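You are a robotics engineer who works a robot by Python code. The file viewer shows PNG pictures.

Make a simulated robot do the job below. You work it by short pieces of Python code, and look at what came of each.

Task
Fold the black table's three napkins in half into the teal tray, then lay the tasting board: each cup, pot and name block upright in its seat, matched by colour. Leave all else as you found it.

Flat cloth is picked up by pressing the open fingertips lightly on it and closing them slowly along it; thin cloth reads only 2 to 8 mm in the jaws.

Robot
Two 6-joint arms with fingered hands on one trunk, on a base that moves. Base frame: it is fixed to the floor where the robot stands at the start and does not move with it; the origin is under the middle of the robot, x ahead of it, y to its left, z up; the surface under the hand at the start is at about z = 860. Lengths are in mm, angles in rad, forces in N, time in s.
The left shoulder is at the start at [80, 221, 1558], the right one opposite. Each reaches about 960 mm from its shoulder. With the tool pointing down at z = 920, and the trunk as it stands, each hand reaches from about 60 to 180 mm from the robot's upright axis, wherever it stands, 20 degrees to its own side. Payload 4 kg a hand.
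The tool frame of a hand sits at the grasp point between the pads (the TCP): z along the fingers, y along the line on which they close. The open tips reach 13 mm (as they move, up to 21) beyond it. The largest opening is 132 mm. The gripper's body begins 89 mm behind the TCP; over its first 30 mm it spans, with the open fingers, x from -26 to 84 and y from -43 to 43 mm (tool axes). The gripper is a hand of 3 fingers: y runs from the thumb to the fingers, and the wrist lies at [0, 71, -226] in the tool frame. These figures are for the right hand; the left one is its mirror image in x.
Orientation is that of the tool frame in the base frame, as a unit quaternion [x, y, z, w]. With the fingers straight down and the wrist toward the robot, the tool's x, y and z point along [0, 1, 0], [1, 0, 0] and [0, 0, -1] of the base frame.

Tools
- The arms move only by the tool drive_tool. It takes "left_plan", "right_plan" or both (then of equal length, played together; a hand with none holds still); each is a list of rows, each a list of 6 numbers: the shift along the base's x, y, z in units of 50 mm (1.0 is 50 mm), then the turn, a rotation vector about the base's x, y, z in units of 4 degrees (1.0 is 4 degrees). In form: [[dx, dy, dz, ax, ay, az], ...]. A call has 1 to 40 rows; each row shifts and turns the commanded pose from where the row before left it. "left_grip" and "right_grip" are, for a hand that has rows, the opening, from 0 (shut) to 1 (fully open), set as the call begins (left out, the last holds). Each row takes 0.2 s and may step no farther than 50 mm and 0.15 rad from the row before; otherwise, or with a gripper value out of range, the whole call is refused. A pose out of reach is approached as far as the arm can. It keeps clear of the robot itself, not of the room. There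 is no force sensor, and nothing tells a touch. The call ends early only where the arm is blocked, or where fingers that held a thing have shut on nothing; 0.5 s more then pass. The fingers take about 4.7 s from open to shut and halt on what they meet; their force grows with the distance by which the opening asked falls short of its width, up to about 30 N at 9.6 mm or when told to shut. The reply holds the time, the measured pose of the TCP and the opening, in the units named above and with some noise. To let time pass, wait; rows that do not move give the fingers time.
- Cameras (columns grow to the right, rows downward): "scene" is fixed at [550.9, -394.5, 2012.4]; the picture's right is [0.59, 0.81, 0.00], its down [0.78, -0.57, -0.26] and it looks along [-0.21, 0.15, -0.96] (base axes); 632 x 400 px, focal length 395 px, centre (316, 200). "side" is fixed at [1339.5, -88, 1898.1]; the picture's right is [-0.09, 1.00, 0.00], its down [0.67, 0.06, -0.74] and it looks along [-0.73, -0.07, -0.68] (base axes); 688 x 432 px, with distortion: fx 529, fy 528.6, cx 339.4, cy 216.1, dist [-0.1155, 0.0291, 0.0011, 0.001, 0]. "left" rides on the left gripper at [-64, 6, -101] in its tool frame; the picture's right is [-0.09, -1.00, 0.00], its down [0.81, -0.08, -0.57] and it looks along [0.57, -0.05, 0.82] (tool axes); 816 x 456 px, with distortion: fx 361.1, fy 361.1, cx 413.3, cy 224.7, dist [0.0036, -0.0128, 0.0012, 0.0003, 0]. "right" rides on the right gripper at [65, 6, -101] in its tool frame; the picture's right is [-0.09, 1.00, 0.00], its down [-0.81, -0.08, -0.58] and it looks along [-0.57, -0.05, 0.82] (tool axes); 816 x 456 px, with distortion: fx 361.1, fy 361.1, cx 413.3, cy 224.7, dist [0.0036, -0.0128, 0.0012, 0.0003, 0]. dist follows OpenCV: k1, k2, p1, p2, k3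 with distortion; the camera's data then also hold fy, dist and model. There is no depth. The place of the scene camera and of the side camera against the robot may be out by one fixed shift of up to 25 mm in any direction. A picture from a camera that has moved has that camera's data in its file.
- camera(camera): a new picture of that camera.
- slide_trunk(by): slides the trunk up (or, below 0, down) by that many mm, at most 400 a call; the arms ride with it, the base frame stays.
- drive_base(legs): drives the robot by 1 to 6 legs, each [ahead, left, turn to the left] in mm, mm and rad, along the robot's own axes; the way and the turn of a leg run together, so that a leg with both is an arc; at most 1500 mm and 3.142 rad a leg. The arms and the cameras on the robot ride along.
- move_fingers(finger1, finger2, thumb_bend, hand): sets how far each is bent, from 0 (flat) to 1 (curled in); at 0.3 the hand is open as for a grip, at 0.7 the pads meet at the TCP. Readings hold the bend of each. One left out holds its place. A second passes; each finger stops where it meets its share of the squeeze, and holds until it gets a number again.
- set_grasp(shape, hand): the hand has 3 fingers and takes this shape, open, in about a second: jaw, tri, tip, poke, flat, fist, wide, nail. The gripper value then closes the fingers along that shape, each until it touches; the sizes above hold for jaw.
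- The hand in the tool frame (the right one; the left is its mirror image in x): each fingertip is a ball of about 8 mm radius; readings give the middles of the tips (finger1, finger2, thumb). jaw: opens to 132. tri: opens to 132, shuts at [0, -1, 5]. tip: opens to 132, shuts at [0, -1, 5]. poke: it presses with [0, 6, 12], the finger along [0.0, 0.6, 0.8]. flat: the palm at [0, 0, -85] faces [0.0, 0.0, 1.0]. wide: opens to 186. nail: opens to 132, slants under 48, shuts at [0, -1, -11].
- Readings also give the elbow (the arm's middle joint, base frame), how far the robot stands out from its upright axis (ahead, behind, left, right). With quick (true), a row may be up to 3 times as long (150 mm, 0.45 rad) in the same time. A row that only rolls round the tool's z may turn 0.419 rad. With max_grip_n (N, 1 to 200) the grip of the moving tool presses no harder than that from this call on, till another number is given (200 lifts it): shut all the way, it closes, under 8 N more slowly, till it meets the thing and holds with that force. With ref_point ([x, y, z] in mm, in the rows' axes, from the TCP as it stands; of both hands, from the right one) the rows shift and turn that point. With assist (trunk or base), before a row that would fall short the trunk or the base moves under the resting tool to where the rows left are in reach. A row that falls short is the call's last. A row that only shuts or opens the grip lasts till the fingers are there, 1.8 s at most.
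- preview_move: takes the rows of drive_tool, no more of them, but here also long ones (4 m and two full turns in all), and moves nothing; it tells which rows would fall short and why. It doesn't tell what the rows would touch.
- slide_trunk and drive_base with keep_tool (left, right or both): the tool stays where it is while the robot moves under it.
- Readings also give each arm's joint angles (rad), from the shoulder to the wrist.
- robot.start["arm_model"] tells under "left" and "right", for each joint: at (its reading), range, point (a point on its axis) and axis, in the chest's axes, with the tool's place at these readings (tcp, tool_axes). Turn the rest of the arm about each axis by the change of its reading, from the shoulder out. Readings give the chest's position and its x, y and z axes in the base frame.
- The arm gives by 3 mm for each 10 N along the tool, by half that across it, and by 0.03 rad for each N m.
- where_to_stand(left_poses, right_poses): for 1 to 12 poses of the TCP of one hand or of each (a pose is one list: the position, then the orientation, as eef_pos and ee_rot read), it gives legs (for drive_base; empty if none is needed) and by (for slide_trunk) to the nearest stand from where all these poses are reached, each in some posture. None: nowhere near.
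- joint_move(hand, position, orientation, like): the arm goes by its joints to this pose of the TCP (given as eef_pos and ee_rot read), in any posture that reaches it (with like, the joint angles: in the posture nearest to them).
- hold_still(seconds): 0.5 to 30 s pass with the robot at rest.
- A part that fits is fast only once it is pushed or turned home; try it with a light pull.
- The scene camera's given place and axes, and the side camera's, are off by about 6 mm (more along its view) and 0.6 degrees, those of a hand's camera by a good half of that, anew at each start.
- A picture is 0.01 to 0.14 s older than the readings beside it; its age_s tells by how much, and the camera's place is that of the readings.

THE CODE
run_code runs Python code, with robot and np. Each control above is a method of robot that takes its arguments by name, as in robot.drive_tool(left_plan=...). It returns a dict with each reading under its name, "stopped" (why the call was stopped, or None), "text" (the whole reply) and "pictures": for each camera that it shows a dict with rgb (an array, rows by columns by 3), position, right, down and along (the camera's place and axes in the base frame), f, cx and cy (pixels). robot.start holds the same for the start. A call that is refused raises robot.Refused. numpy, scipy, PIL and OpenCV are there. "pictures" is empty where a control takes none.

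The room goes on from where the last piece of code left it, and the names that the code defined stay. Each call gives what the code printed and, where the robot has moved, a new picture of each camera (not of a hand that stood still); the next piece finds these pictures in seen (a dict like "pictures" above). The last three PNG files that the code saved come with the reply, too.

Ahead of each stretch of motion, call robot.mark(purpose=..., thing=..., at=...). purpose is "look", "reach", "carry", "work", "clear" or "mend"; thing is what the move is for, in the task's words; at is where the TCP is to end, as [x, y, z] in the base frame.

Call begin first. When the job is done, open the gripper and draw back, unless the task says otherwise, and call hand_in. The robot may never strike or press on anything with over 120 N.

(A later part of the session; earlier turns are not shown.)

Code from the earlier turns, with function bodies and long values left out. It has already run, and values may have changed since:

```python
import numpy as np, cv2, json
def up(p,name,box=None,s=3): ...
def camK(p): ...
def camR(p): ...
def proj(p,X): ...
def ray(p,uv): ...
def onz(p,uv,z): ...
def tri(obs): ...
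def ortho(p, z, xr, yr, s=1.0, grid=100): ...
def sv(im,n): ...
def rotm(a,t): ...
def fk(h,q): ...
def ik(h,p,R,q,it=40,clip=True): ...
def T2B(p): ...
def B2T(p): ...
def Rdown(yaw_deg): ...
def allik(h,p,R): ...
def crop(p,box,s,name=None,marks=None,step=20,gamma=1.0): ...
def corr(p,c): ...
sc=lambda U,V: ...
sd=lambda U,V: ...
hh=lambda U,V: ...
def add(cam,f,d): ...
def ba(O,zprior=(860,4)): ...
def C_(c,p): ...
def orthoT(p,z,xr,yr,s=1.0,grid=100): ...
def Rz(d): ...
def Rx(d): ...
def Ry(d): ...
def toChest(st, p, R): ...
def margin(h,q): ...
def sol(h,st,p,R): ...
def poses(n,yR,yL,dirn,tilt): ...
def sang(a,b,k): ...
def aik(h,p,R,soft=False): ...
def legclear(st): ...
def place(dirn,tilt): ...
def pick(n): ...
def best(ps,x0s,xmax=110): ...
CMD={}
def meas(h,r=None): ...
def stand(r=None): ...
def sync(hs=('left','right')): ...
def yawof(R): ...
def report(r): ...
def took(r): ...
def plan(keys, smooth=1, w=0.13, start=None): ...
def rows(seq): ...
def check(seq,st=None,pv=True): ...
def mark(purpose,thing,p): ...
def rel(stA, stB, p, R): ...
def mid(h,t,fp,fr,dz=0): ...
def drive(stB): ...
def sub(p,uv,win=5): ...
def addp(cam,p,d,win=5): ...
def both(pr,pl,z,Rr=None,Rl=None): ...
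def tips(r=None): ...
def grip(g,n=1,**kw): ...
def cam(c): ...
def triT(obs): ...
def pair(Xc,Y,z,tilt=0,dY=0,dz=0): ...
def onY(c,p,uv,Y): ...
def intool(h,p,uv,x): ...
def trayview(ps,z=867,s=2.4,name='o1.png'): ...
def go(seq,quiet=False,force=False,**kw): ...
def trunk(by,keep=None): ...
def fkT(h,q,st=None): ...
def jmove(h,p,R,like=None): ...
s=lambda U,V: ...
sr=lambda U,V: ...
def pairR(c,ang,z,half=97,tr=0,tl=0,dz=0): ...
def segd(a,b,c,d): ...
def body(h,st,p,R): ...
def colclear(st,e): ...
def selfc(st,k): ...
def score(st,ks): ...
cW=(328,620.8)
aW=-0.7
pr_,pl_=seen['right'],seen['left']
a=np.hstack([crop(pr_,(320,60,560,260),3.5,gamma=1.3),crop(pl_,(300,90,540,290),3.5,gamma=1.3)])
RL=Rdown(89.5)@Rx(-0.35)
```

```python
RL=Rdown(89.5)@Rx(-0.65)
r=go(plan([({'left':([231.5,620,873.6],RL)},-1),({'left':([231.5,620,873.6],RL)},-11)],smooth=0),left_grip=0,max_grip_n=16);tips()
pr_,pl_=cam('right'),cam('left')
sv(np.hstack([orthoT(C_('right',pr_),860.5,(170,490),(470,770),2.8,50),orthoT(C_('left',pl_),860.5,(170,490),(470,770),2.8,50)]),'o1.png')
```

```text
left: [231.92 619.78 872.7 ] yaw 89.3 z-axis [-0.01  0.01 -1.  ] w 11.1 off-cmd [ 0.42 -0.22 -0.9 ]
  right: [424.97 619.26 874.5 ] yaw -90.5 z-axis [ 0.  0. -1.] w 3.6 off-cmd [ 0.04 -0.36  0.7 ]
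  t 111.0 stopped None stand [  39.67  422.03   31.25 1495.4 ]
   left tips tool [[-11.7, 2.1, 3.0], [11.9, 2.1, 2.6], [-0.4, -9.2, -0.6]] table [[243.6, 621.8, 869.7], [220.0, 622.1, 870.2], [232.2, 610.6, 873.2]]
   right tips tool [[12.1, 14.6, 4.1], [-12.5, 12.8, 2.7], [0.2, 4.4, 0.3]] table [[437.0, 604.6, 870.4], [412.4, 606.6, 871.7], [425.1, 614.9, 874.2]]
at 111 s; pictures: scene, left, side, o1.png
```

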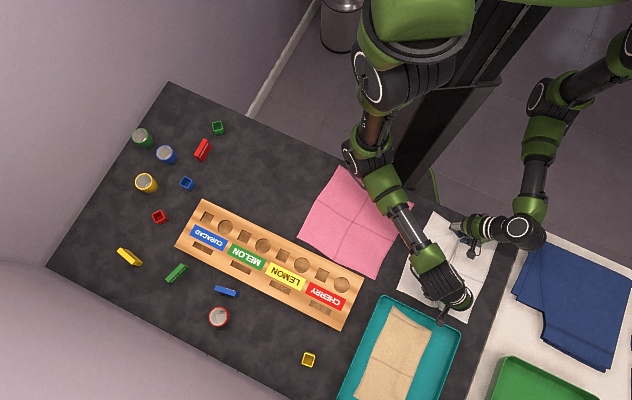

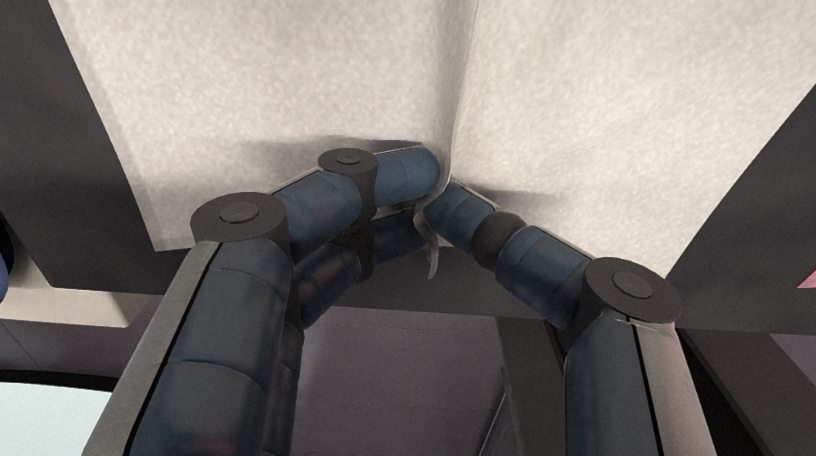

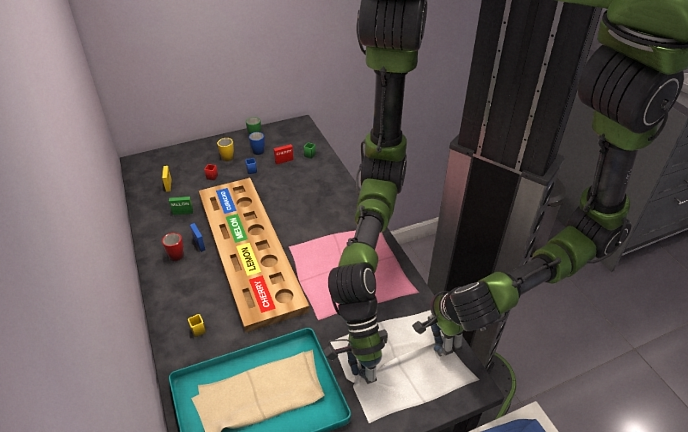

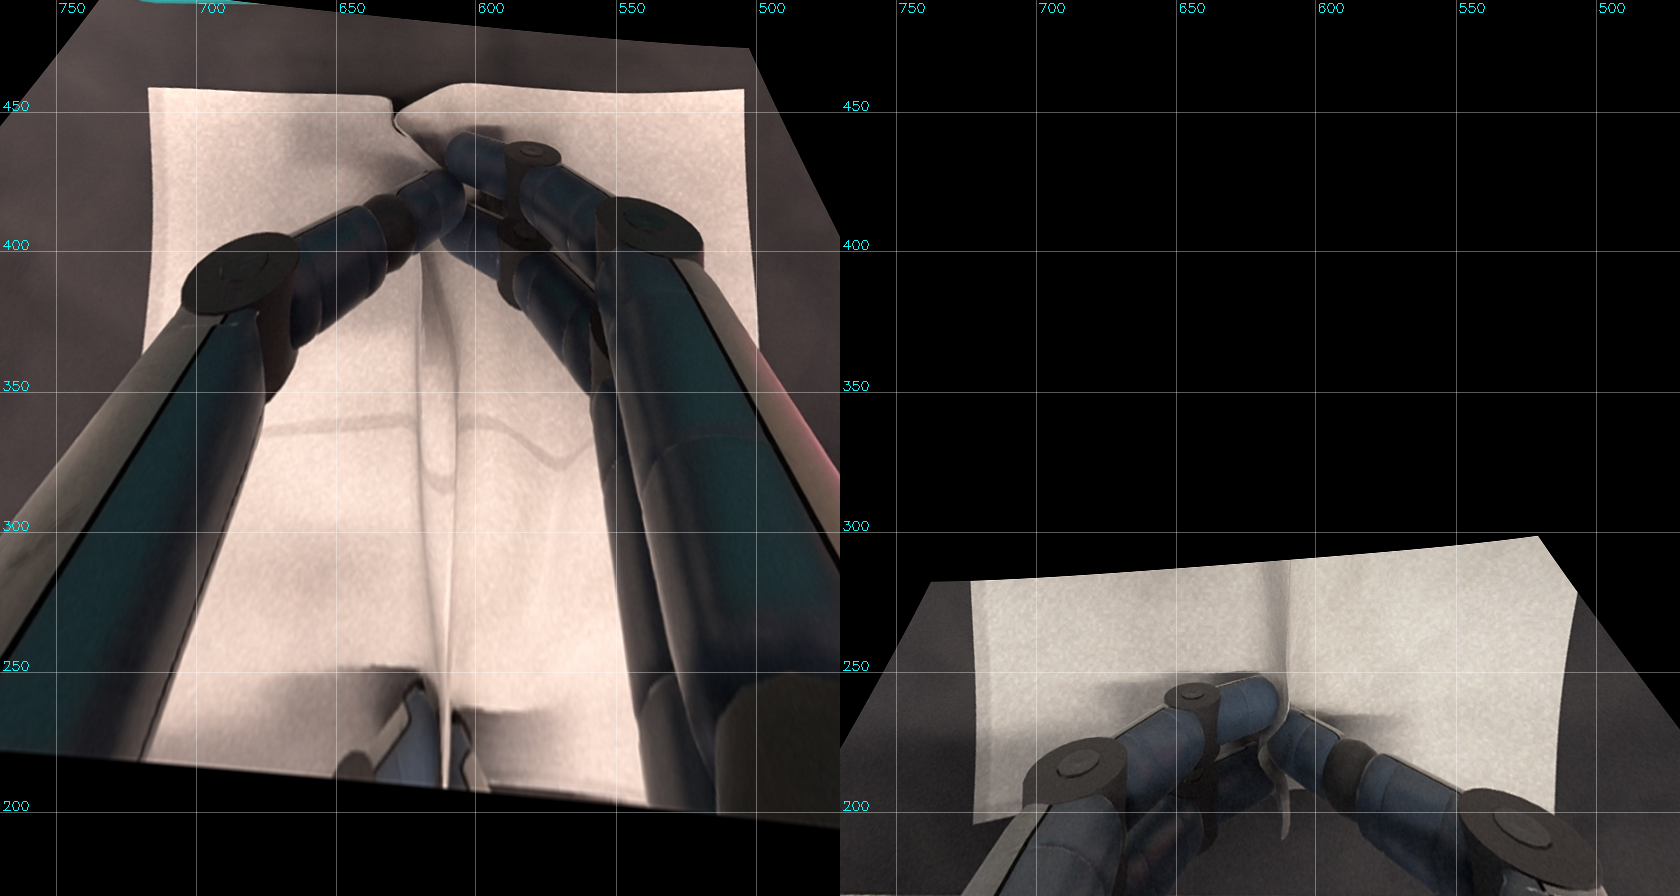

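```python
DX=193
def pair(Xc,Y,z,tilt=0,dY=0,dz=0):
    return {'right':([Xc+DX/2,Y+dY/2,z+dz/2],Rx(tilt)@Rdown(-90)),'left':([Xc-DX/2,Y-dY/2,z-dz/2],Rx(tilt)@Rdown(90))}
mark('carry','white napkin',[741,684,1015])
seq=plan([(pair(328.5,620,890,dY=3),8),(pair(338,621,985,dY=5),24),(pair(365,625,1020,dY=5),24),(pair(440,640,1042,dY=5),35),(pair(600,678,1038,dY=5),40),(pair(644,684,1015,dY=5),22)]);check(seq)
r=go(seq);tips()
P8={c:cam(c) for c in('side','right')}
sv(np.hstack([crop(P8['side'],(150,272,350,432),4.5),crop(P8['right'],(330,0,530,160),4.5)]),'b.png')
```

```text
left 22 rows; q min [-0.4  -0.38  1.31  0.68 -2.07  1.46] max [-0.37  0.52  2.26  0.81 -1.68  1.84] maxstep 0.12
  right 22 rows; q min [-0.39 -0.12  0.98  0.41 -1.55  2.11] max [-0.04  0.71  2.02  0.59 -1.07  2.53] maxstep 0.13
left hand would fall short: row 11, 12, 13 (row 11: joint 5 at its end (1 is at the shoulder); short by 25.0 mm and 0.0 rad; another posture of the arm reaches the last pose; with assist the robot looks for a place from which the rows are in reach)
left fingertips at the last pose, as now bent (base frame): [[865.0, -177.0, 1011.0], [854.0, -156.0, 1011.0], [849.0, -172.0, 1013.0]]
right fingertips at the last pose, as now bent (base frame): [[945.0, -353.0, 1010.0], [935.0, -331.0, 1011.0], [948.0, -337.0, 1014.0]]
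  left: [ 271.9   621.42 1015.1 ] yaw 90.2 z-axis [-0.    0.01 -1.  ] w 4.5 off-cmd [-275.6   -60.08    0.1 ]
  right: [ 486.34  631.66 1026.5 ] yaw -89.9 z-axis [ 0.  0. -1.] w 0.0 off-cmd [-254.16  -54.84   11.5 ]
  t 113.8 stopped None stand [  39.67  422.03   31.25 1495.3 ]
['left hand out of reach, approached as far as the arm can: row 11 (row 11: joint 5 at its end (1 is at the shoulder); short by 25.0 mm and 0.0 rad)']
Traceback (most recent call last):
  File "code62", line 7, in <module>
    r=go(seq);tips()
  File "code41", line 12, in go
    print([l for l in r['text'].split('\n') if 'row' in l or 'stop' in l]);sync(list(seq));raise Exception('call ended early')
                                                                                           ^^^^^^^^^^^^^^^^^^^^^^^^^^^^^^^^^^^
Exception: call ended early
at 114 s; pictures: scene, right, left, side
```

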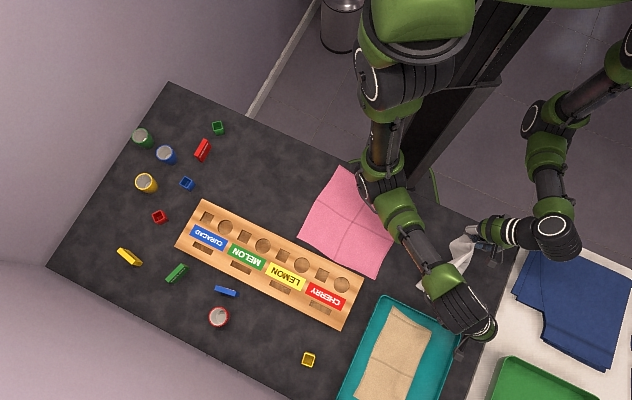

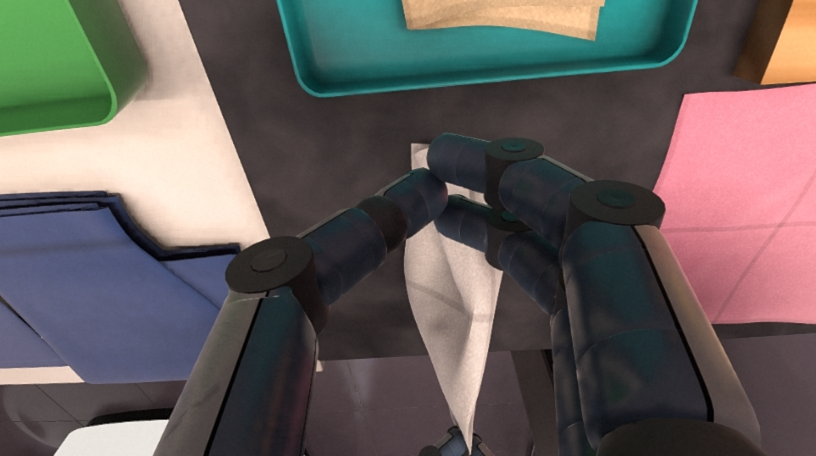

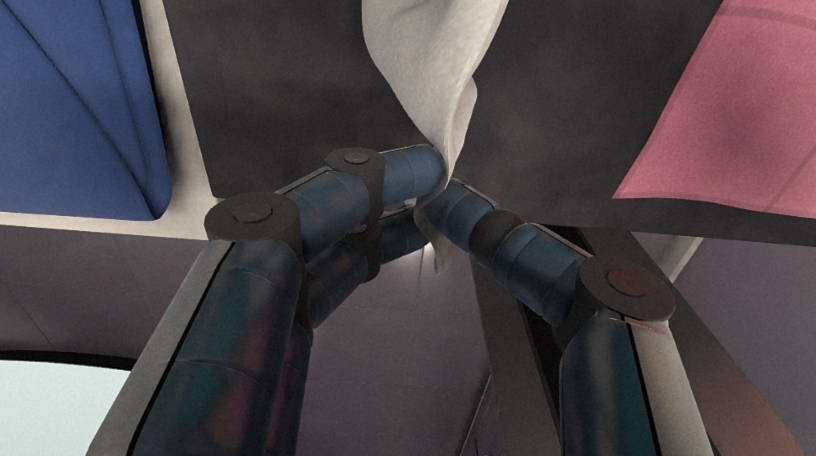

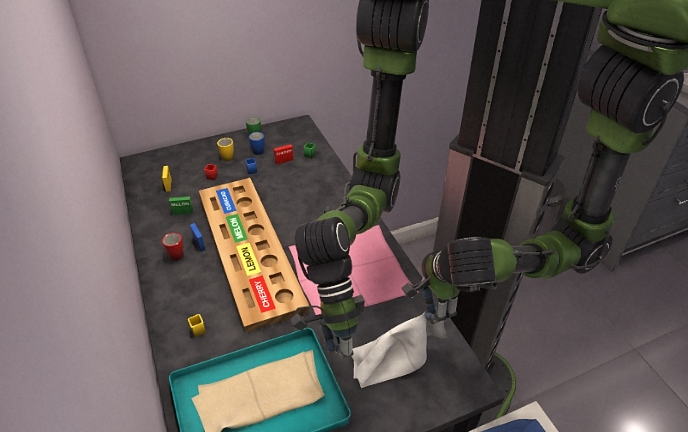

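```python
def go(seq,quiet=False,**kw):
    rw=rows(seq)
    if any(np.abs(np.array(v)).max()>1e-6 for v in rw.values()):
        t=robot.preview_move(**rw)['text']
        if 'every row is in reach' not in t:
            raise Exception('NOT RUN: '+t[:700])
    r=took(robot.drive_tool(**rw,**kw))
    for h,s in seq.items():CMD[h]=s[-1]
    bad=r['stopped'] or 'out of reach' in r['text'] or 'short by' in r['text']
    if not quiet or bad:report(r)
    if bad:
        print([l for l in r['text'].split('\n') if 'row' in l or 'stop' in l]);sync(list(seq));raise Exception('call ended early')
    return r
P9=dict(seen);tips()
sv(np.hstack([crop(P9['side'],(330,290,470,410),6,gamma=1.6),crop(P9['scene'],(400,210,510,320),6.55,gamma=1.6)[:720]]),'b.png')
sv(np.hstack([crop(P9['right'],(350,110,560,456),3,gamma=1.3),crop(P9['left'],(330,0,560,346),3,gamma=1.1)]),'a.png')
```

```text
left tips tool [[-12.6, 1.2, 2.7], [12.8, 0.3, 3.7], [0.3, -11.0, 2.0]] table [[284.5, 622.7, 1012.4], [259.1, 621.7, 1011.4], [271.6, 610.4, 1013.0]]
   right tips tool [[11.6, 11.5, 4.5], [-12.2, 12.5, 4.1], [0.0, 3.6, 0.5]] table [[498.0, 620.2, 1022.0], [474.2, 619.2, 1022.4], [486.4, 628.1, 1026.0]]
at 114 s; pictures: b.png, a.png
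```

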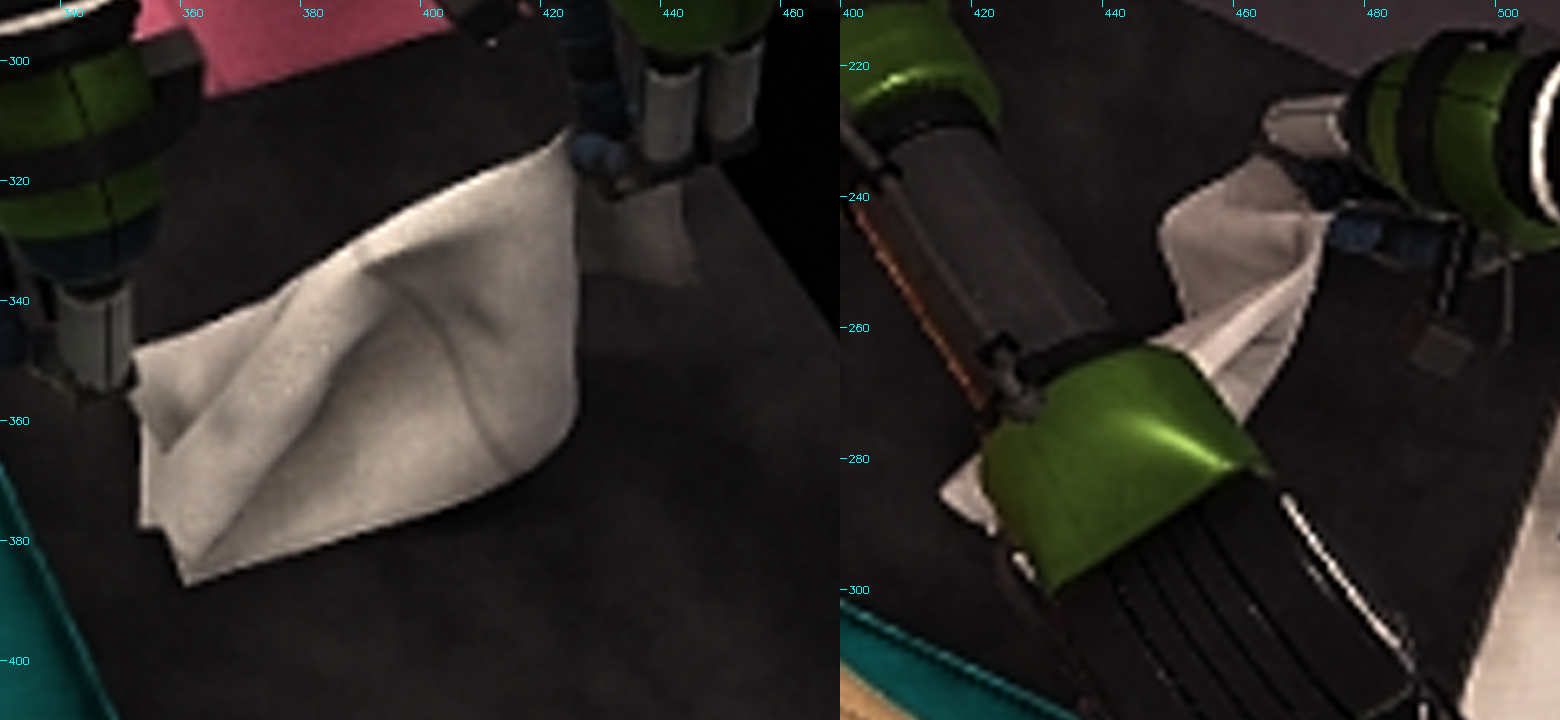

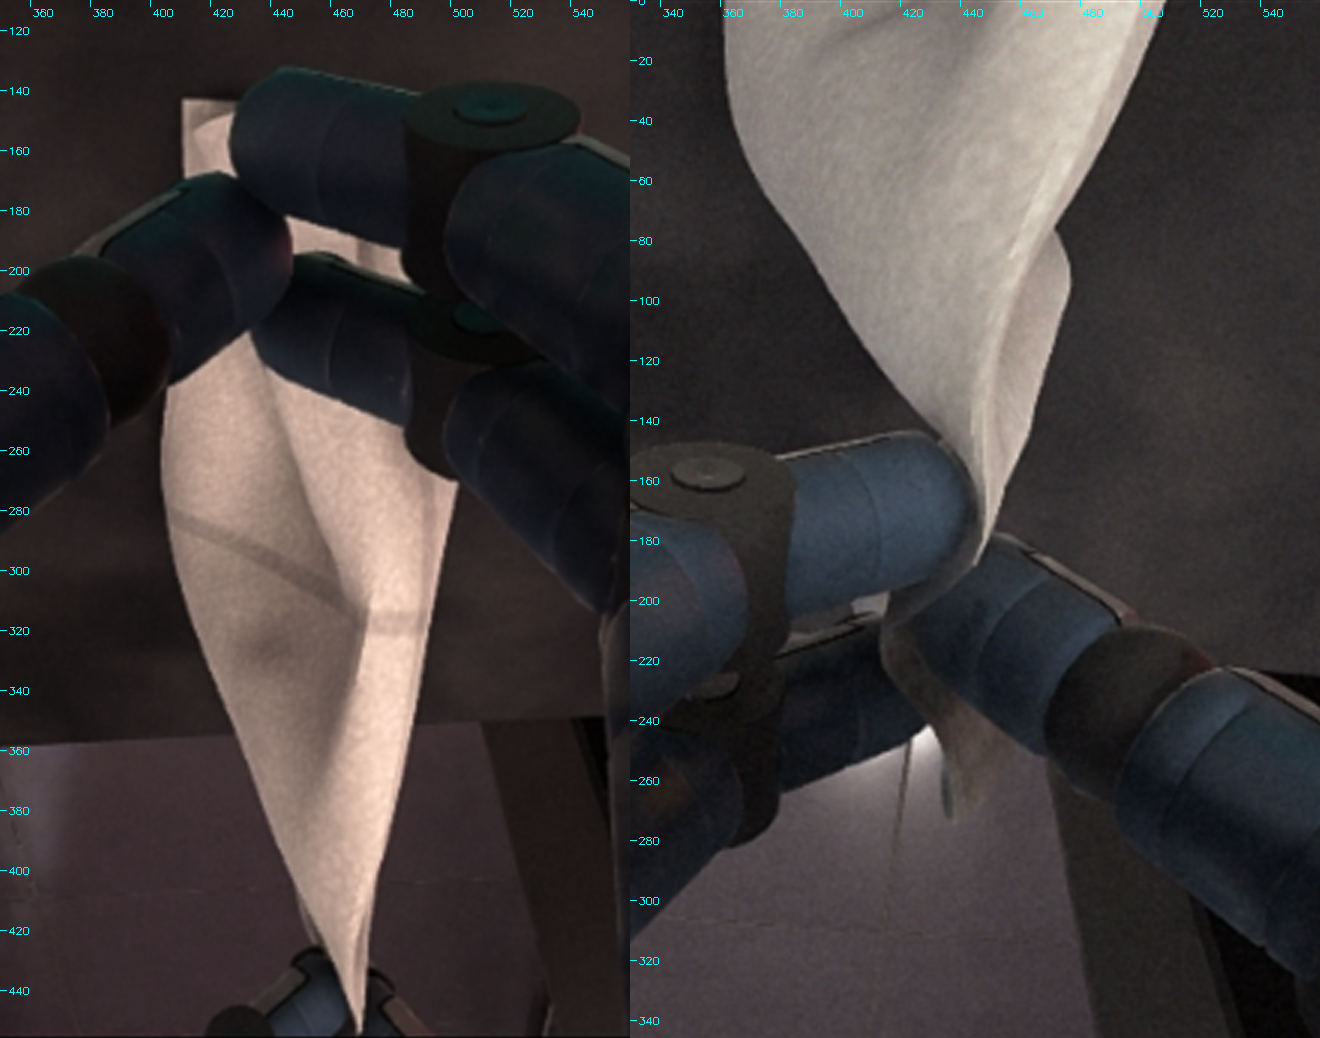

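```python
mark('mend','white napkin',[470,612,965])
r=go(plan([({'right':([470,612,965],Rdown(-90))},12)]),right_grip=90/132,max_grip_n=16)
PA={c:cam(c) for c in('side','right','scene')}
sv(np.hstack([crop(PA['right'],(290,130,600,456),3,gamma=1.3),crop(PA['side'],(330,290,470,410),8.15,gamma=1.6)[:978,:800]]),'a.png')
```

```text
left: [ 272.22  621.59 1014.7 ] yaw 90.3 z-axis [-0.    0.01 -1.  ] w 4.5 off-cmd [ 0.32  0.17 -0.4 ]
  right: [470.1  612.87 964.7 ] yaw -89.9 z-axis [-0.  0. -1.] w 90.3 off-cmd [ 0.1   0.87 -0.3 ]
  t 116.1 stopped None stand [  39.67  422.03   31.25 1495.3 ]
at 116 s; pictures: scene, right, side, a.png
```

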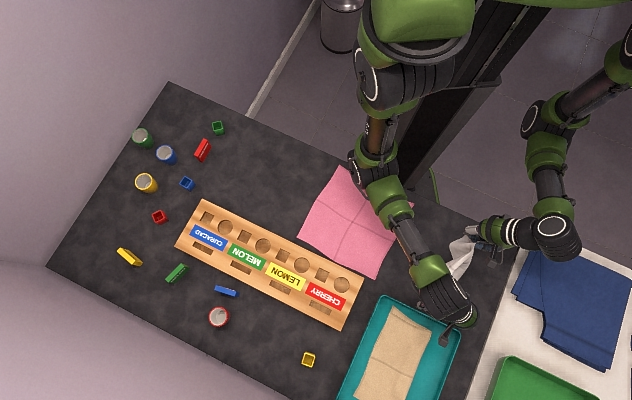

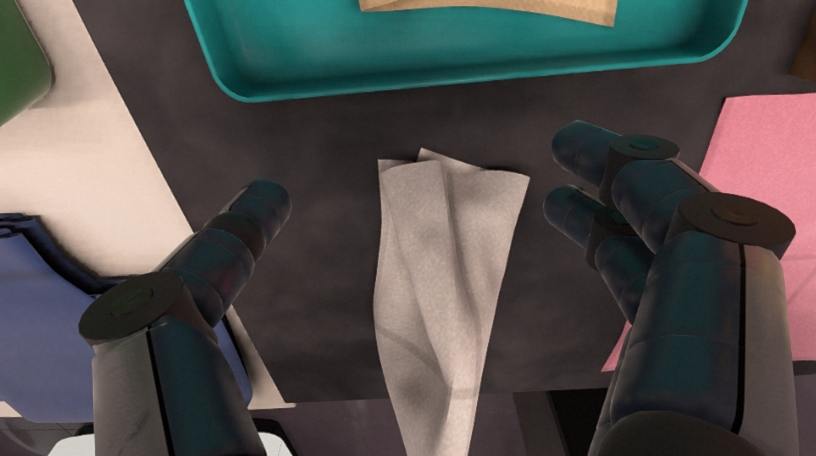

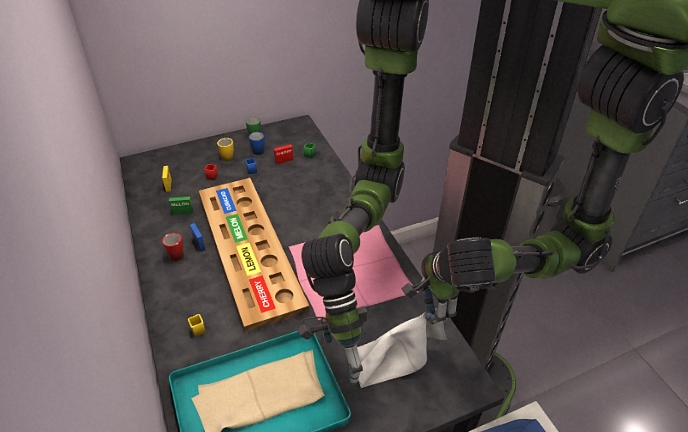

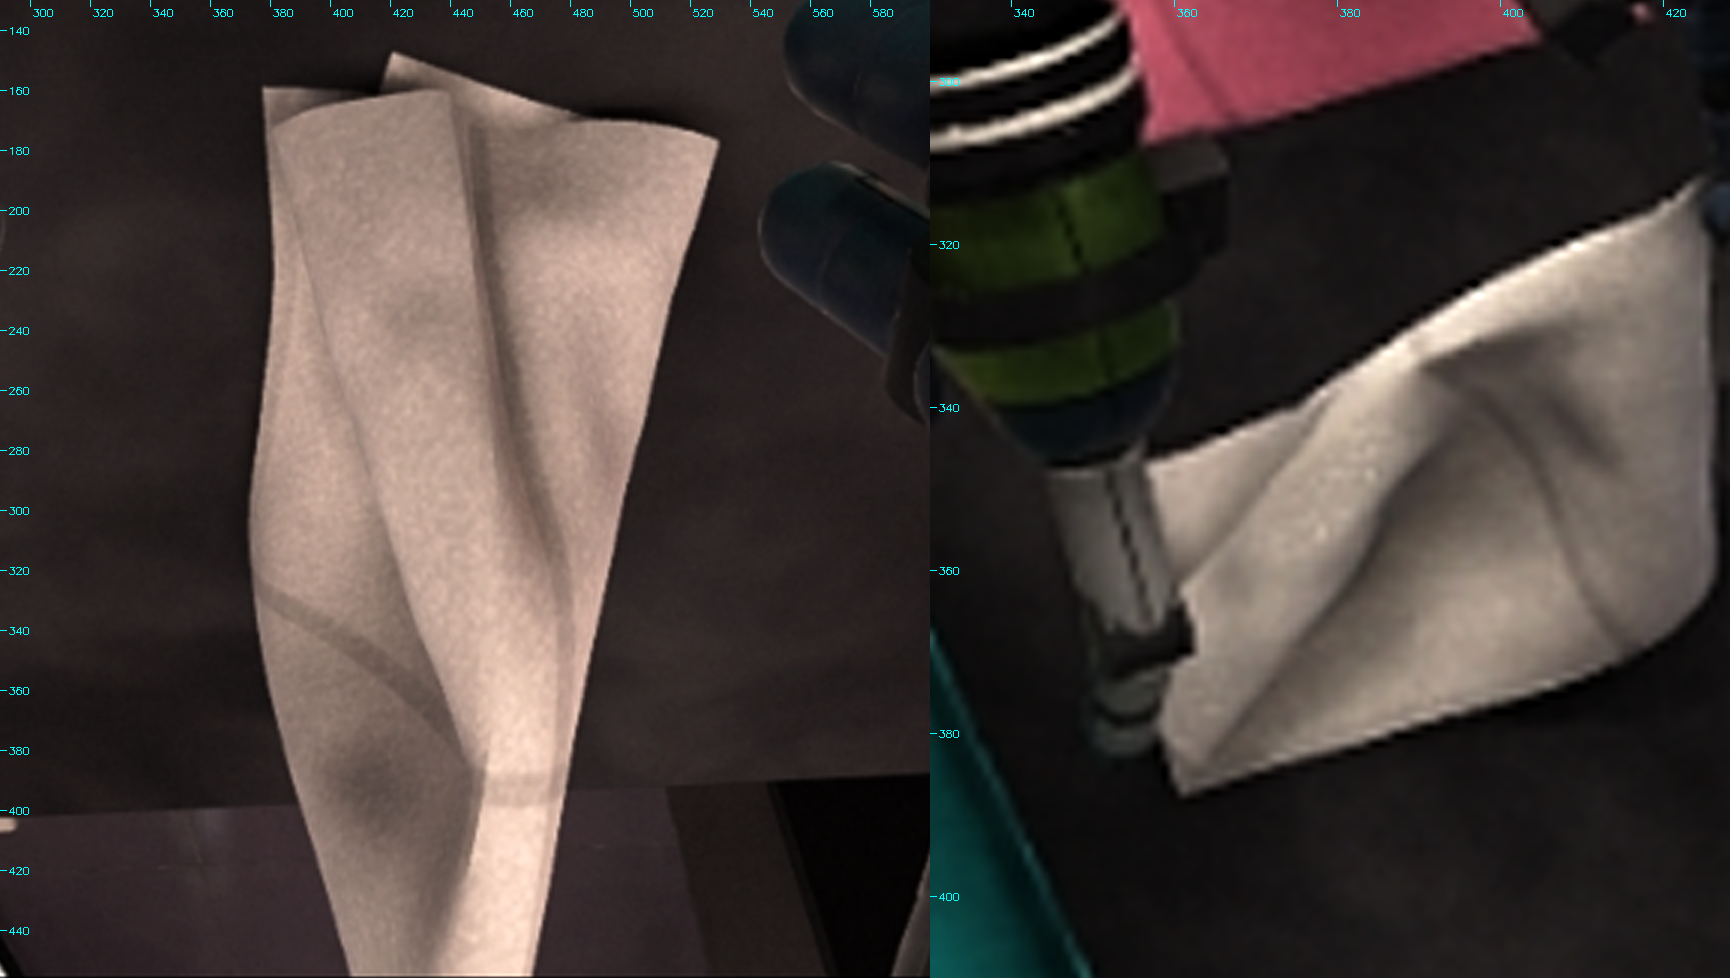

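```python
s9=lambda U,V:(330+U/6,290+V/6)
for n,a,b in(('+Y corner',(378,159),s9(186,586)),('-Y corner',(421,147.5),s9(139,526)),('lobe R tip',(439,160.5),s9(160,452)),('lobe L tip',(381,173),s9(160,520)),('-Y lobe',(529.5,177),s9(133,350)),('cross',(451,388),s9(365,268)),('cross edge',(376,328),s9(512,472))):
    print(n,triT([('right',PA['right'],a),('side',P9['side'],b)]))
print(triT([('right',PA['right'],(451,388)),('right',P9['right'],(473,315))]),triT([('right',PA['right'],(476,393)),('right',P9['right'],(491,317))]))
print(triT([('right',PA['right'],(378,159)),('right',P9['right'],(410.5,143))]))
```

```text
+Y corner (array([439.25, 638.71, 857.89]), [array([0.3, 0.7]), array([-0.2,  0.2])])
-Y corner (array([445.53, 611.23, 860.23]), [array([0.2, 0.6]), array([-0.1,  0.1])])
lobe R tip (array([436.89, 599.01, 876.93]), [array([ 4.8, 11.2]), array([-2.1,  2.5])])
lobe L tip (array([448.1 , 632.2 , 897.62]), [array([1.1, 2.5]), array([-0.5,  0.5])])
-Y lobe (array([418.2 , 542.58, 859.86]), [array([1.6, 1.7]), array([-0.2,  0.6])])
cross (array([358.26, 604.29, 963.74]), [array([0.7, 0.5]), array([0. , 0.2])])
cross edge (array([319.65, 656.66, 888.88]), [array([-1.6, -1.9]), array([ 0.2, -0.8])])
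(array([355.96, 604.09, 962.3 ]), [array([0.9, 0.4]), array([-0.7, -0.2])]) (array([357.09, 592.21, 966.08]), [array([0.1, 0. ]), array([-0.1, -0. ])])
(array([438.2 , 639.4 , 854.17]), [array([-0.1, -0.2]), array([0.1, 0.1])])
at 116 s; pictures: none, as the robot has not moved
```

```python
mark('mend','white napkin',[238,630,940])
r=go(plan([({'left':([238,630,942],Rdown(90)),'right':([462,625,945],Rdown(-90))},14)]))
PA={c:cam(c) for c in('side','right','scene')}
sv(np.hstack([orthoT(C_('right',PA['right']),861,(250,490),(520,760),3.5,50),orthoT(C_('side',PA['side']),861,(250,490),(520,760),3.5,50)]),'o1.png')
```

```text
left: [238.05 630.12 941.7 ] yaw 89.8 z-axis [ 0. -0. -1.] w 4.5 off-cmd [ 0.05  0.12 -0.3 ]
  right: [462.37 625.65 944.8 ] yaw -89.9 z-axis [-0.  0. -1.] w 90.3 off-cmd [ 0.37  0.65 -0.2 ]
  t 118.4 stopped None stand [  39.67  422.03   31.25 1495.3 ]
at 118 s; pictures: scene, right, left, side, o1.png
```

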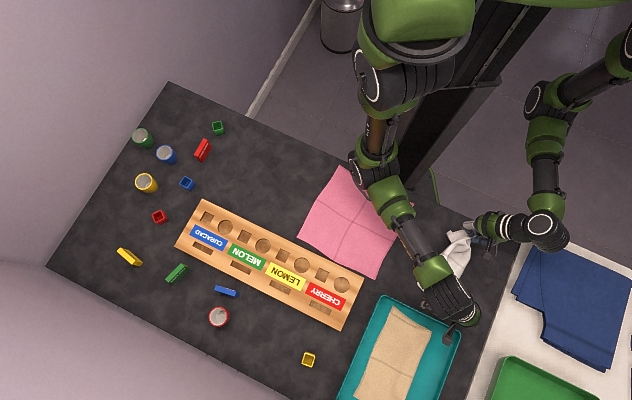

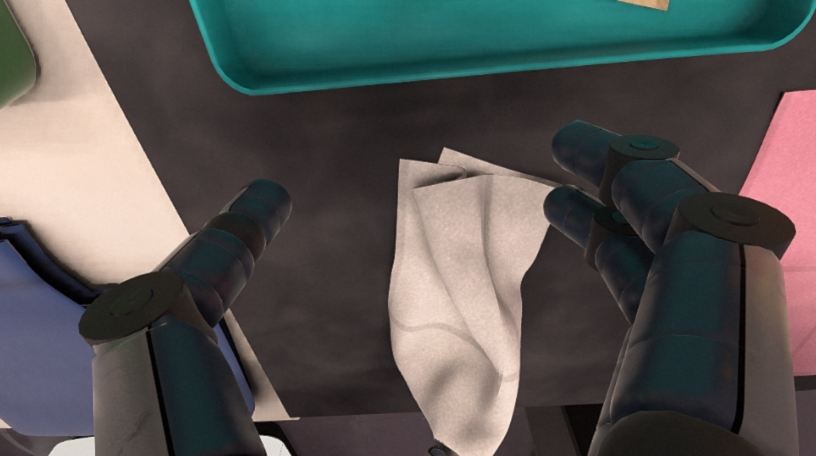

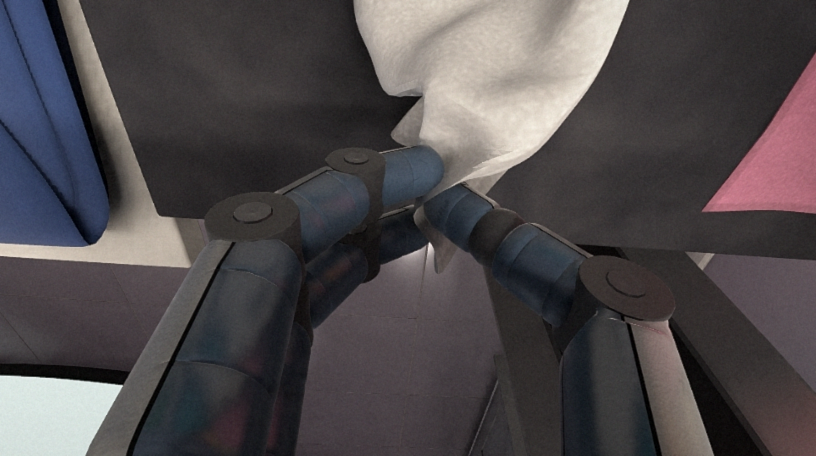

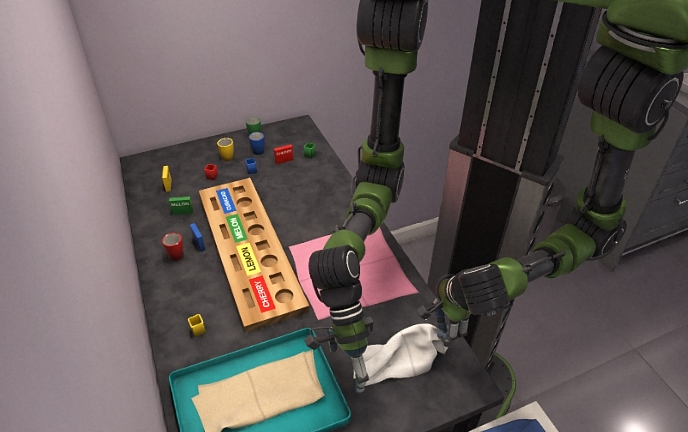

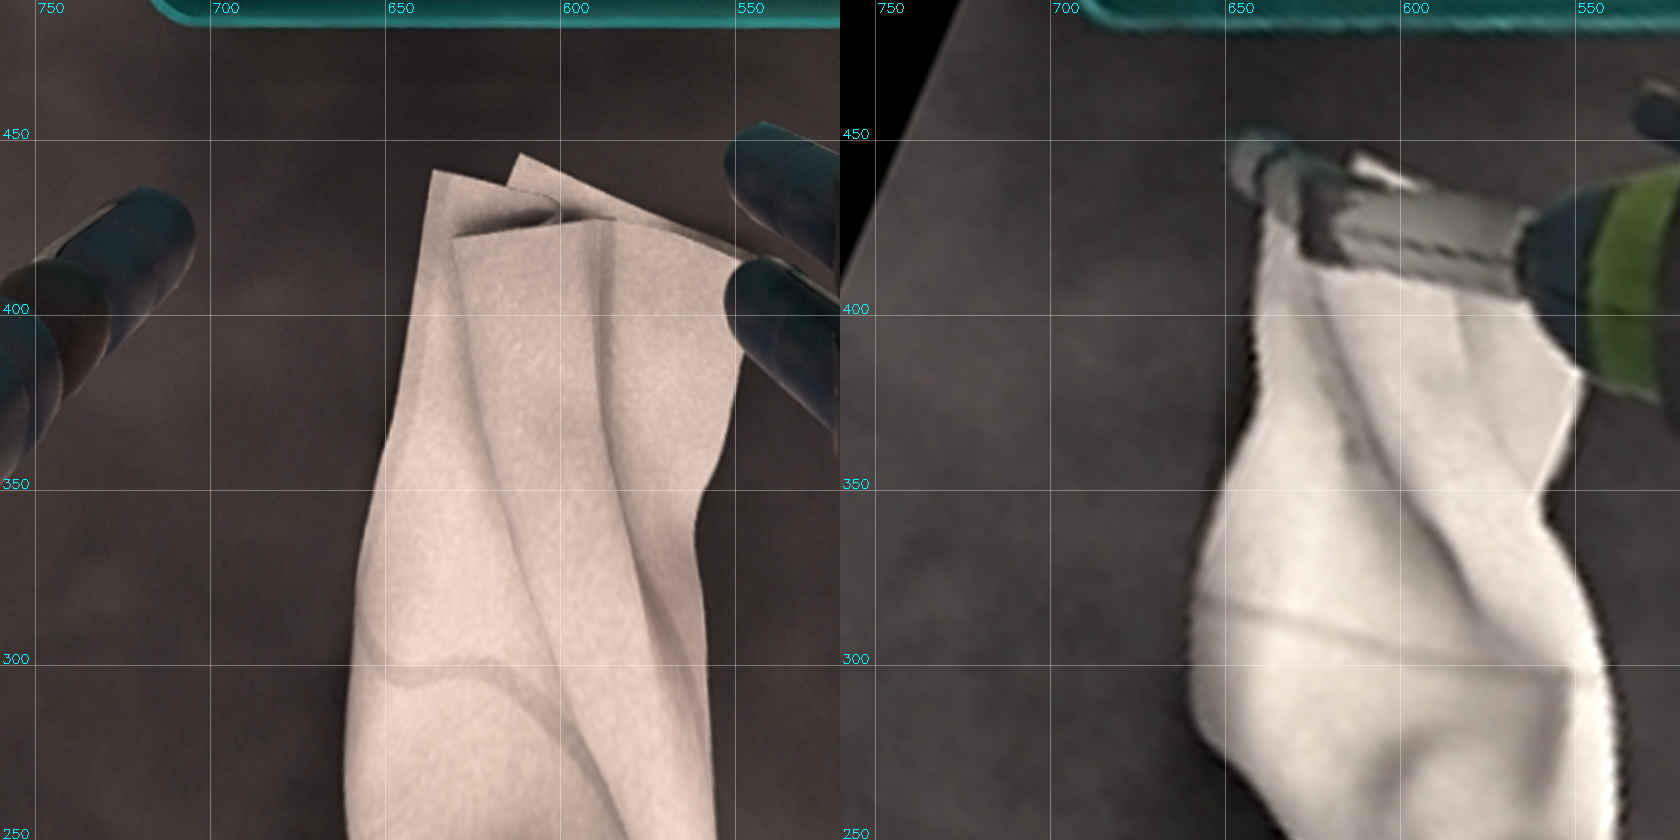

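```python
R18=Rdown(-90)@Rx(-18)
def atthumb(p,R): return (np.array(p,float)-R@np.array([0,-53.5,4.3]),R)
mark('mend','white napkin',atthumb([428,755,868],R18)[0])
r=go(plan([({'right':atthumb([441,641,895],R18)},22),({'right':atthumb([438,638,874],R18)},10),({'right':atthumb([432,630,873],R18)},-2),({'right':atthumb([432,630,867.5],R18)},-2)],smooth=0));tips()
r=go(plan([({'right':atthumb([430,700,867.8],R18),'left':([238,640,942],Rdown(90))},12)],smooth=0));tips()
sv(np.hstack([orthoT(C_('right',cam('right')),861,(250,490),(520,780),3.2,50),orthoT(C_('side',cam('side')),861,(250,490),(520,780),3.2,50)]),'o1.png')
```

```text
left: [237.82 629.9  941.8 ] yaw 89.8 z-axis [ 0. -0. -1.] w 4.5 off-cmd [-0.18 -0.1  -0.2 ]
  right: [432.4  582.11 890.7 ] yaw -89.9 z-axis [ 0.   -0.3  -0.95] w 89.1 off-cmd [0.4  1.66 2.58]
  t 120.8 stopped None stand [  39.67  422.03   31.25 1495.4 ]
   left tips tool [[-12.6, 1.2, 2.7], [12.8, 0.3, 3.7], [0.3, -11.0, 2.0]] table [[250.4, 631.0, 939.1], [225.0, 630.2, 938.1], [237.5, 618.9, 939.8]]
   right tips tool [[11.6, 52.8, 5.7], [-11.9, 53.0, 5.4], [0.2, -52.7, 4.1]] table [[444.1, 530.1, 901.2], [420.6, 529.9, 901.6], [432.5, 631.1, 870.9]]
  left: [238.13 639.91 942.5 ] yaw 89.8 z-axis [ 0. -0. -1.] w 4.5 off-cmd [ 0.13 -0.09  0.5 ]
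  right: [430.71 650.72 890.4 ] yaw -89.8 z-axis [-0.   -0.3  -0.95] w 88.8 off-cmd [0.71 0.27 1.98]
  t 122.6 stopped None stand [  39.67  422.03   31.25 1495.3 ]
   left tips tool [[-12.6, 1.2, 2.7], [12.8, 0.3, 3.7], [0.3, -11.0, 2.0]] table [[250.7, 641.0, 939.8], [225.3, 640.2, 938.8], [237.8, 628.9, 940.5]]
   right tips tool [[11.6, 52.8, 5.7], [-11.9, 53.0, 5.4], [0.0, -54.4, 4.6]] table [[442.5, 598.7, 901.0], [419.0, 598.5, 901.4], [430.5, 701.2, 869.5]]
at 123 s; pictures: scene, right, left, side, o1.png
```

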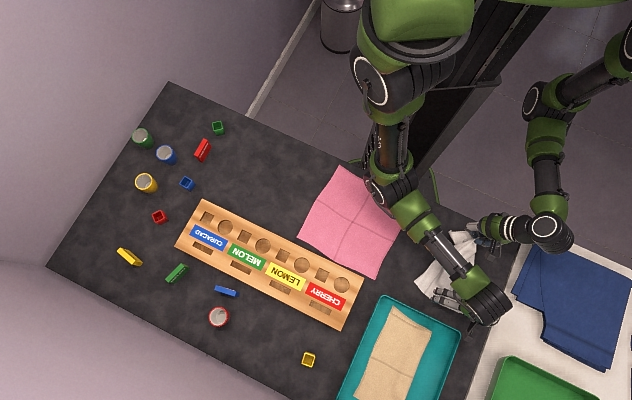

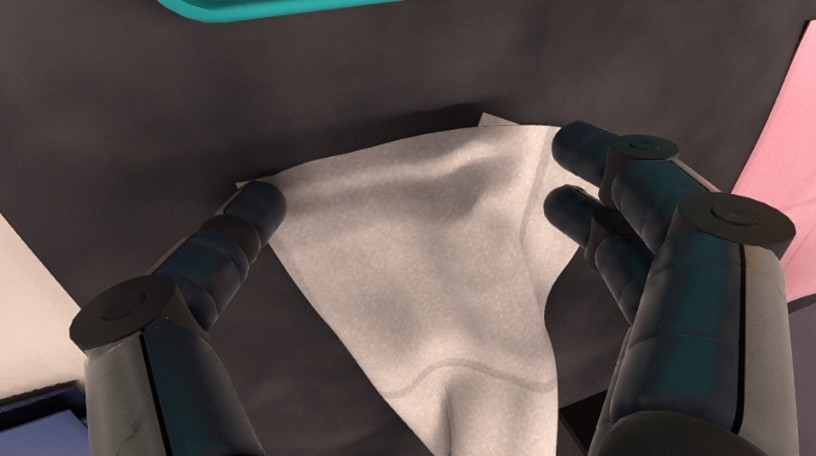

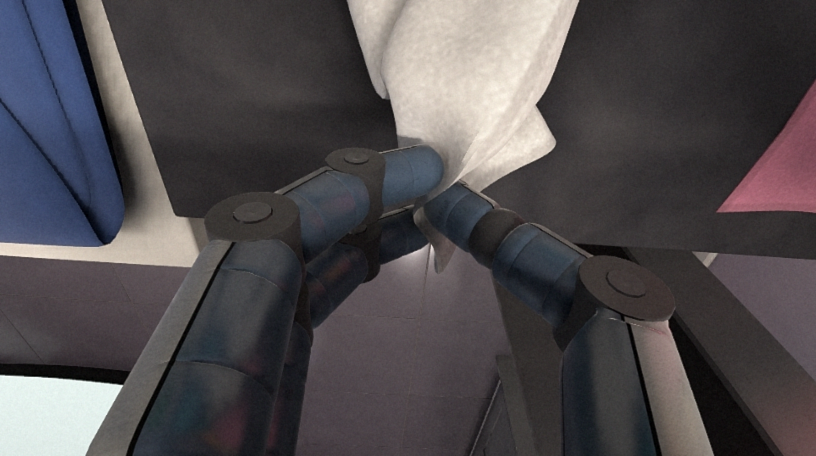

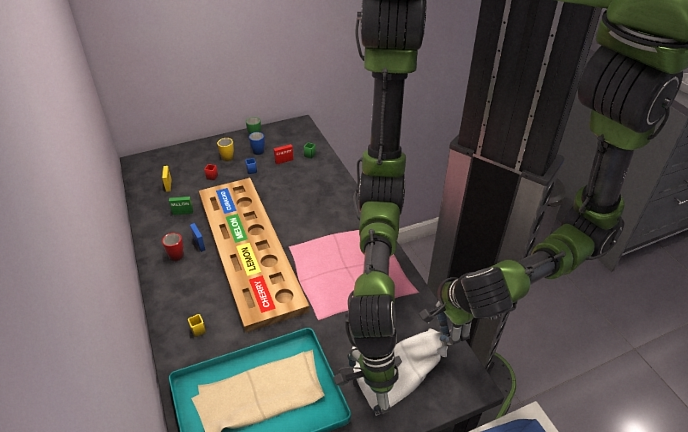

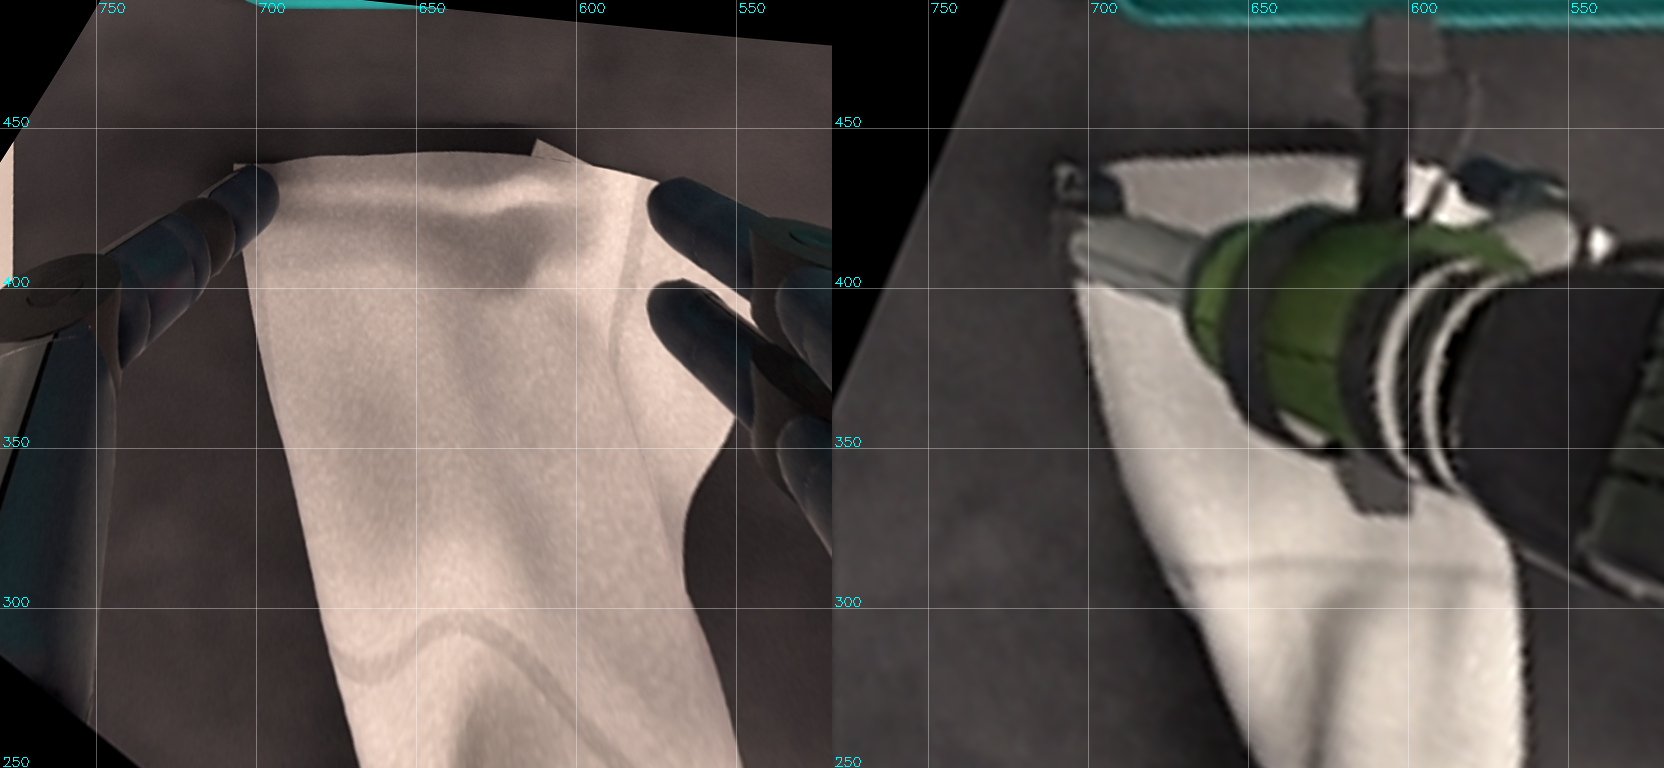

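```python
r=go(plan([({'right':atthumb([432,771,867.8],R18),'left':([238,672,940],Rdown(90))},12)],smooth=0));tips()
sv(np.hstack([orthoT(C_('right',cam('right')),861,(250,490),(520,790),3.2,50),orthoT(C_('side',cam('side')),861,(250,490),(520,790),3.2,50)]),'o1.png')
```

```text
left: [237.57 671.86 940.4 ] yaw 89.8 z-axis [ 0. -0. -1.] w 4.5 off-cmd [-0.43 -0.14  0.4 ]
  right: [432.91 721.35 891.  ] yaw -89.8 z-axis [-0.   -0.3  -0.95] w 90.3 off-cmd [ 0.91 -0.1   2.58]
  t 126.1 stopped None stand [  39.67  422.03   31.25 1495.4 ]
   left tips tool [[-12.6, 1.2, 2.7], [12.8, 0.3, 3.7], [0.3, -11.0, 2.0]] table [[250.2, 673.0, 937.7], [224.8, 672.2, 936.7], [237.2, 660.9, 938.4]]
   right tips tool [[11.6, 52.8, 5.7], [-11.9, 53.0, 5.4], [-0.3, -55.3, 4.0]] table [[444.7, 669.3, 901.6], [421.2, 669.2, 902.0], [432.4, 772.8, 870.4]]
at 126 s; pictures: scene, right, left, side, o1.png
```

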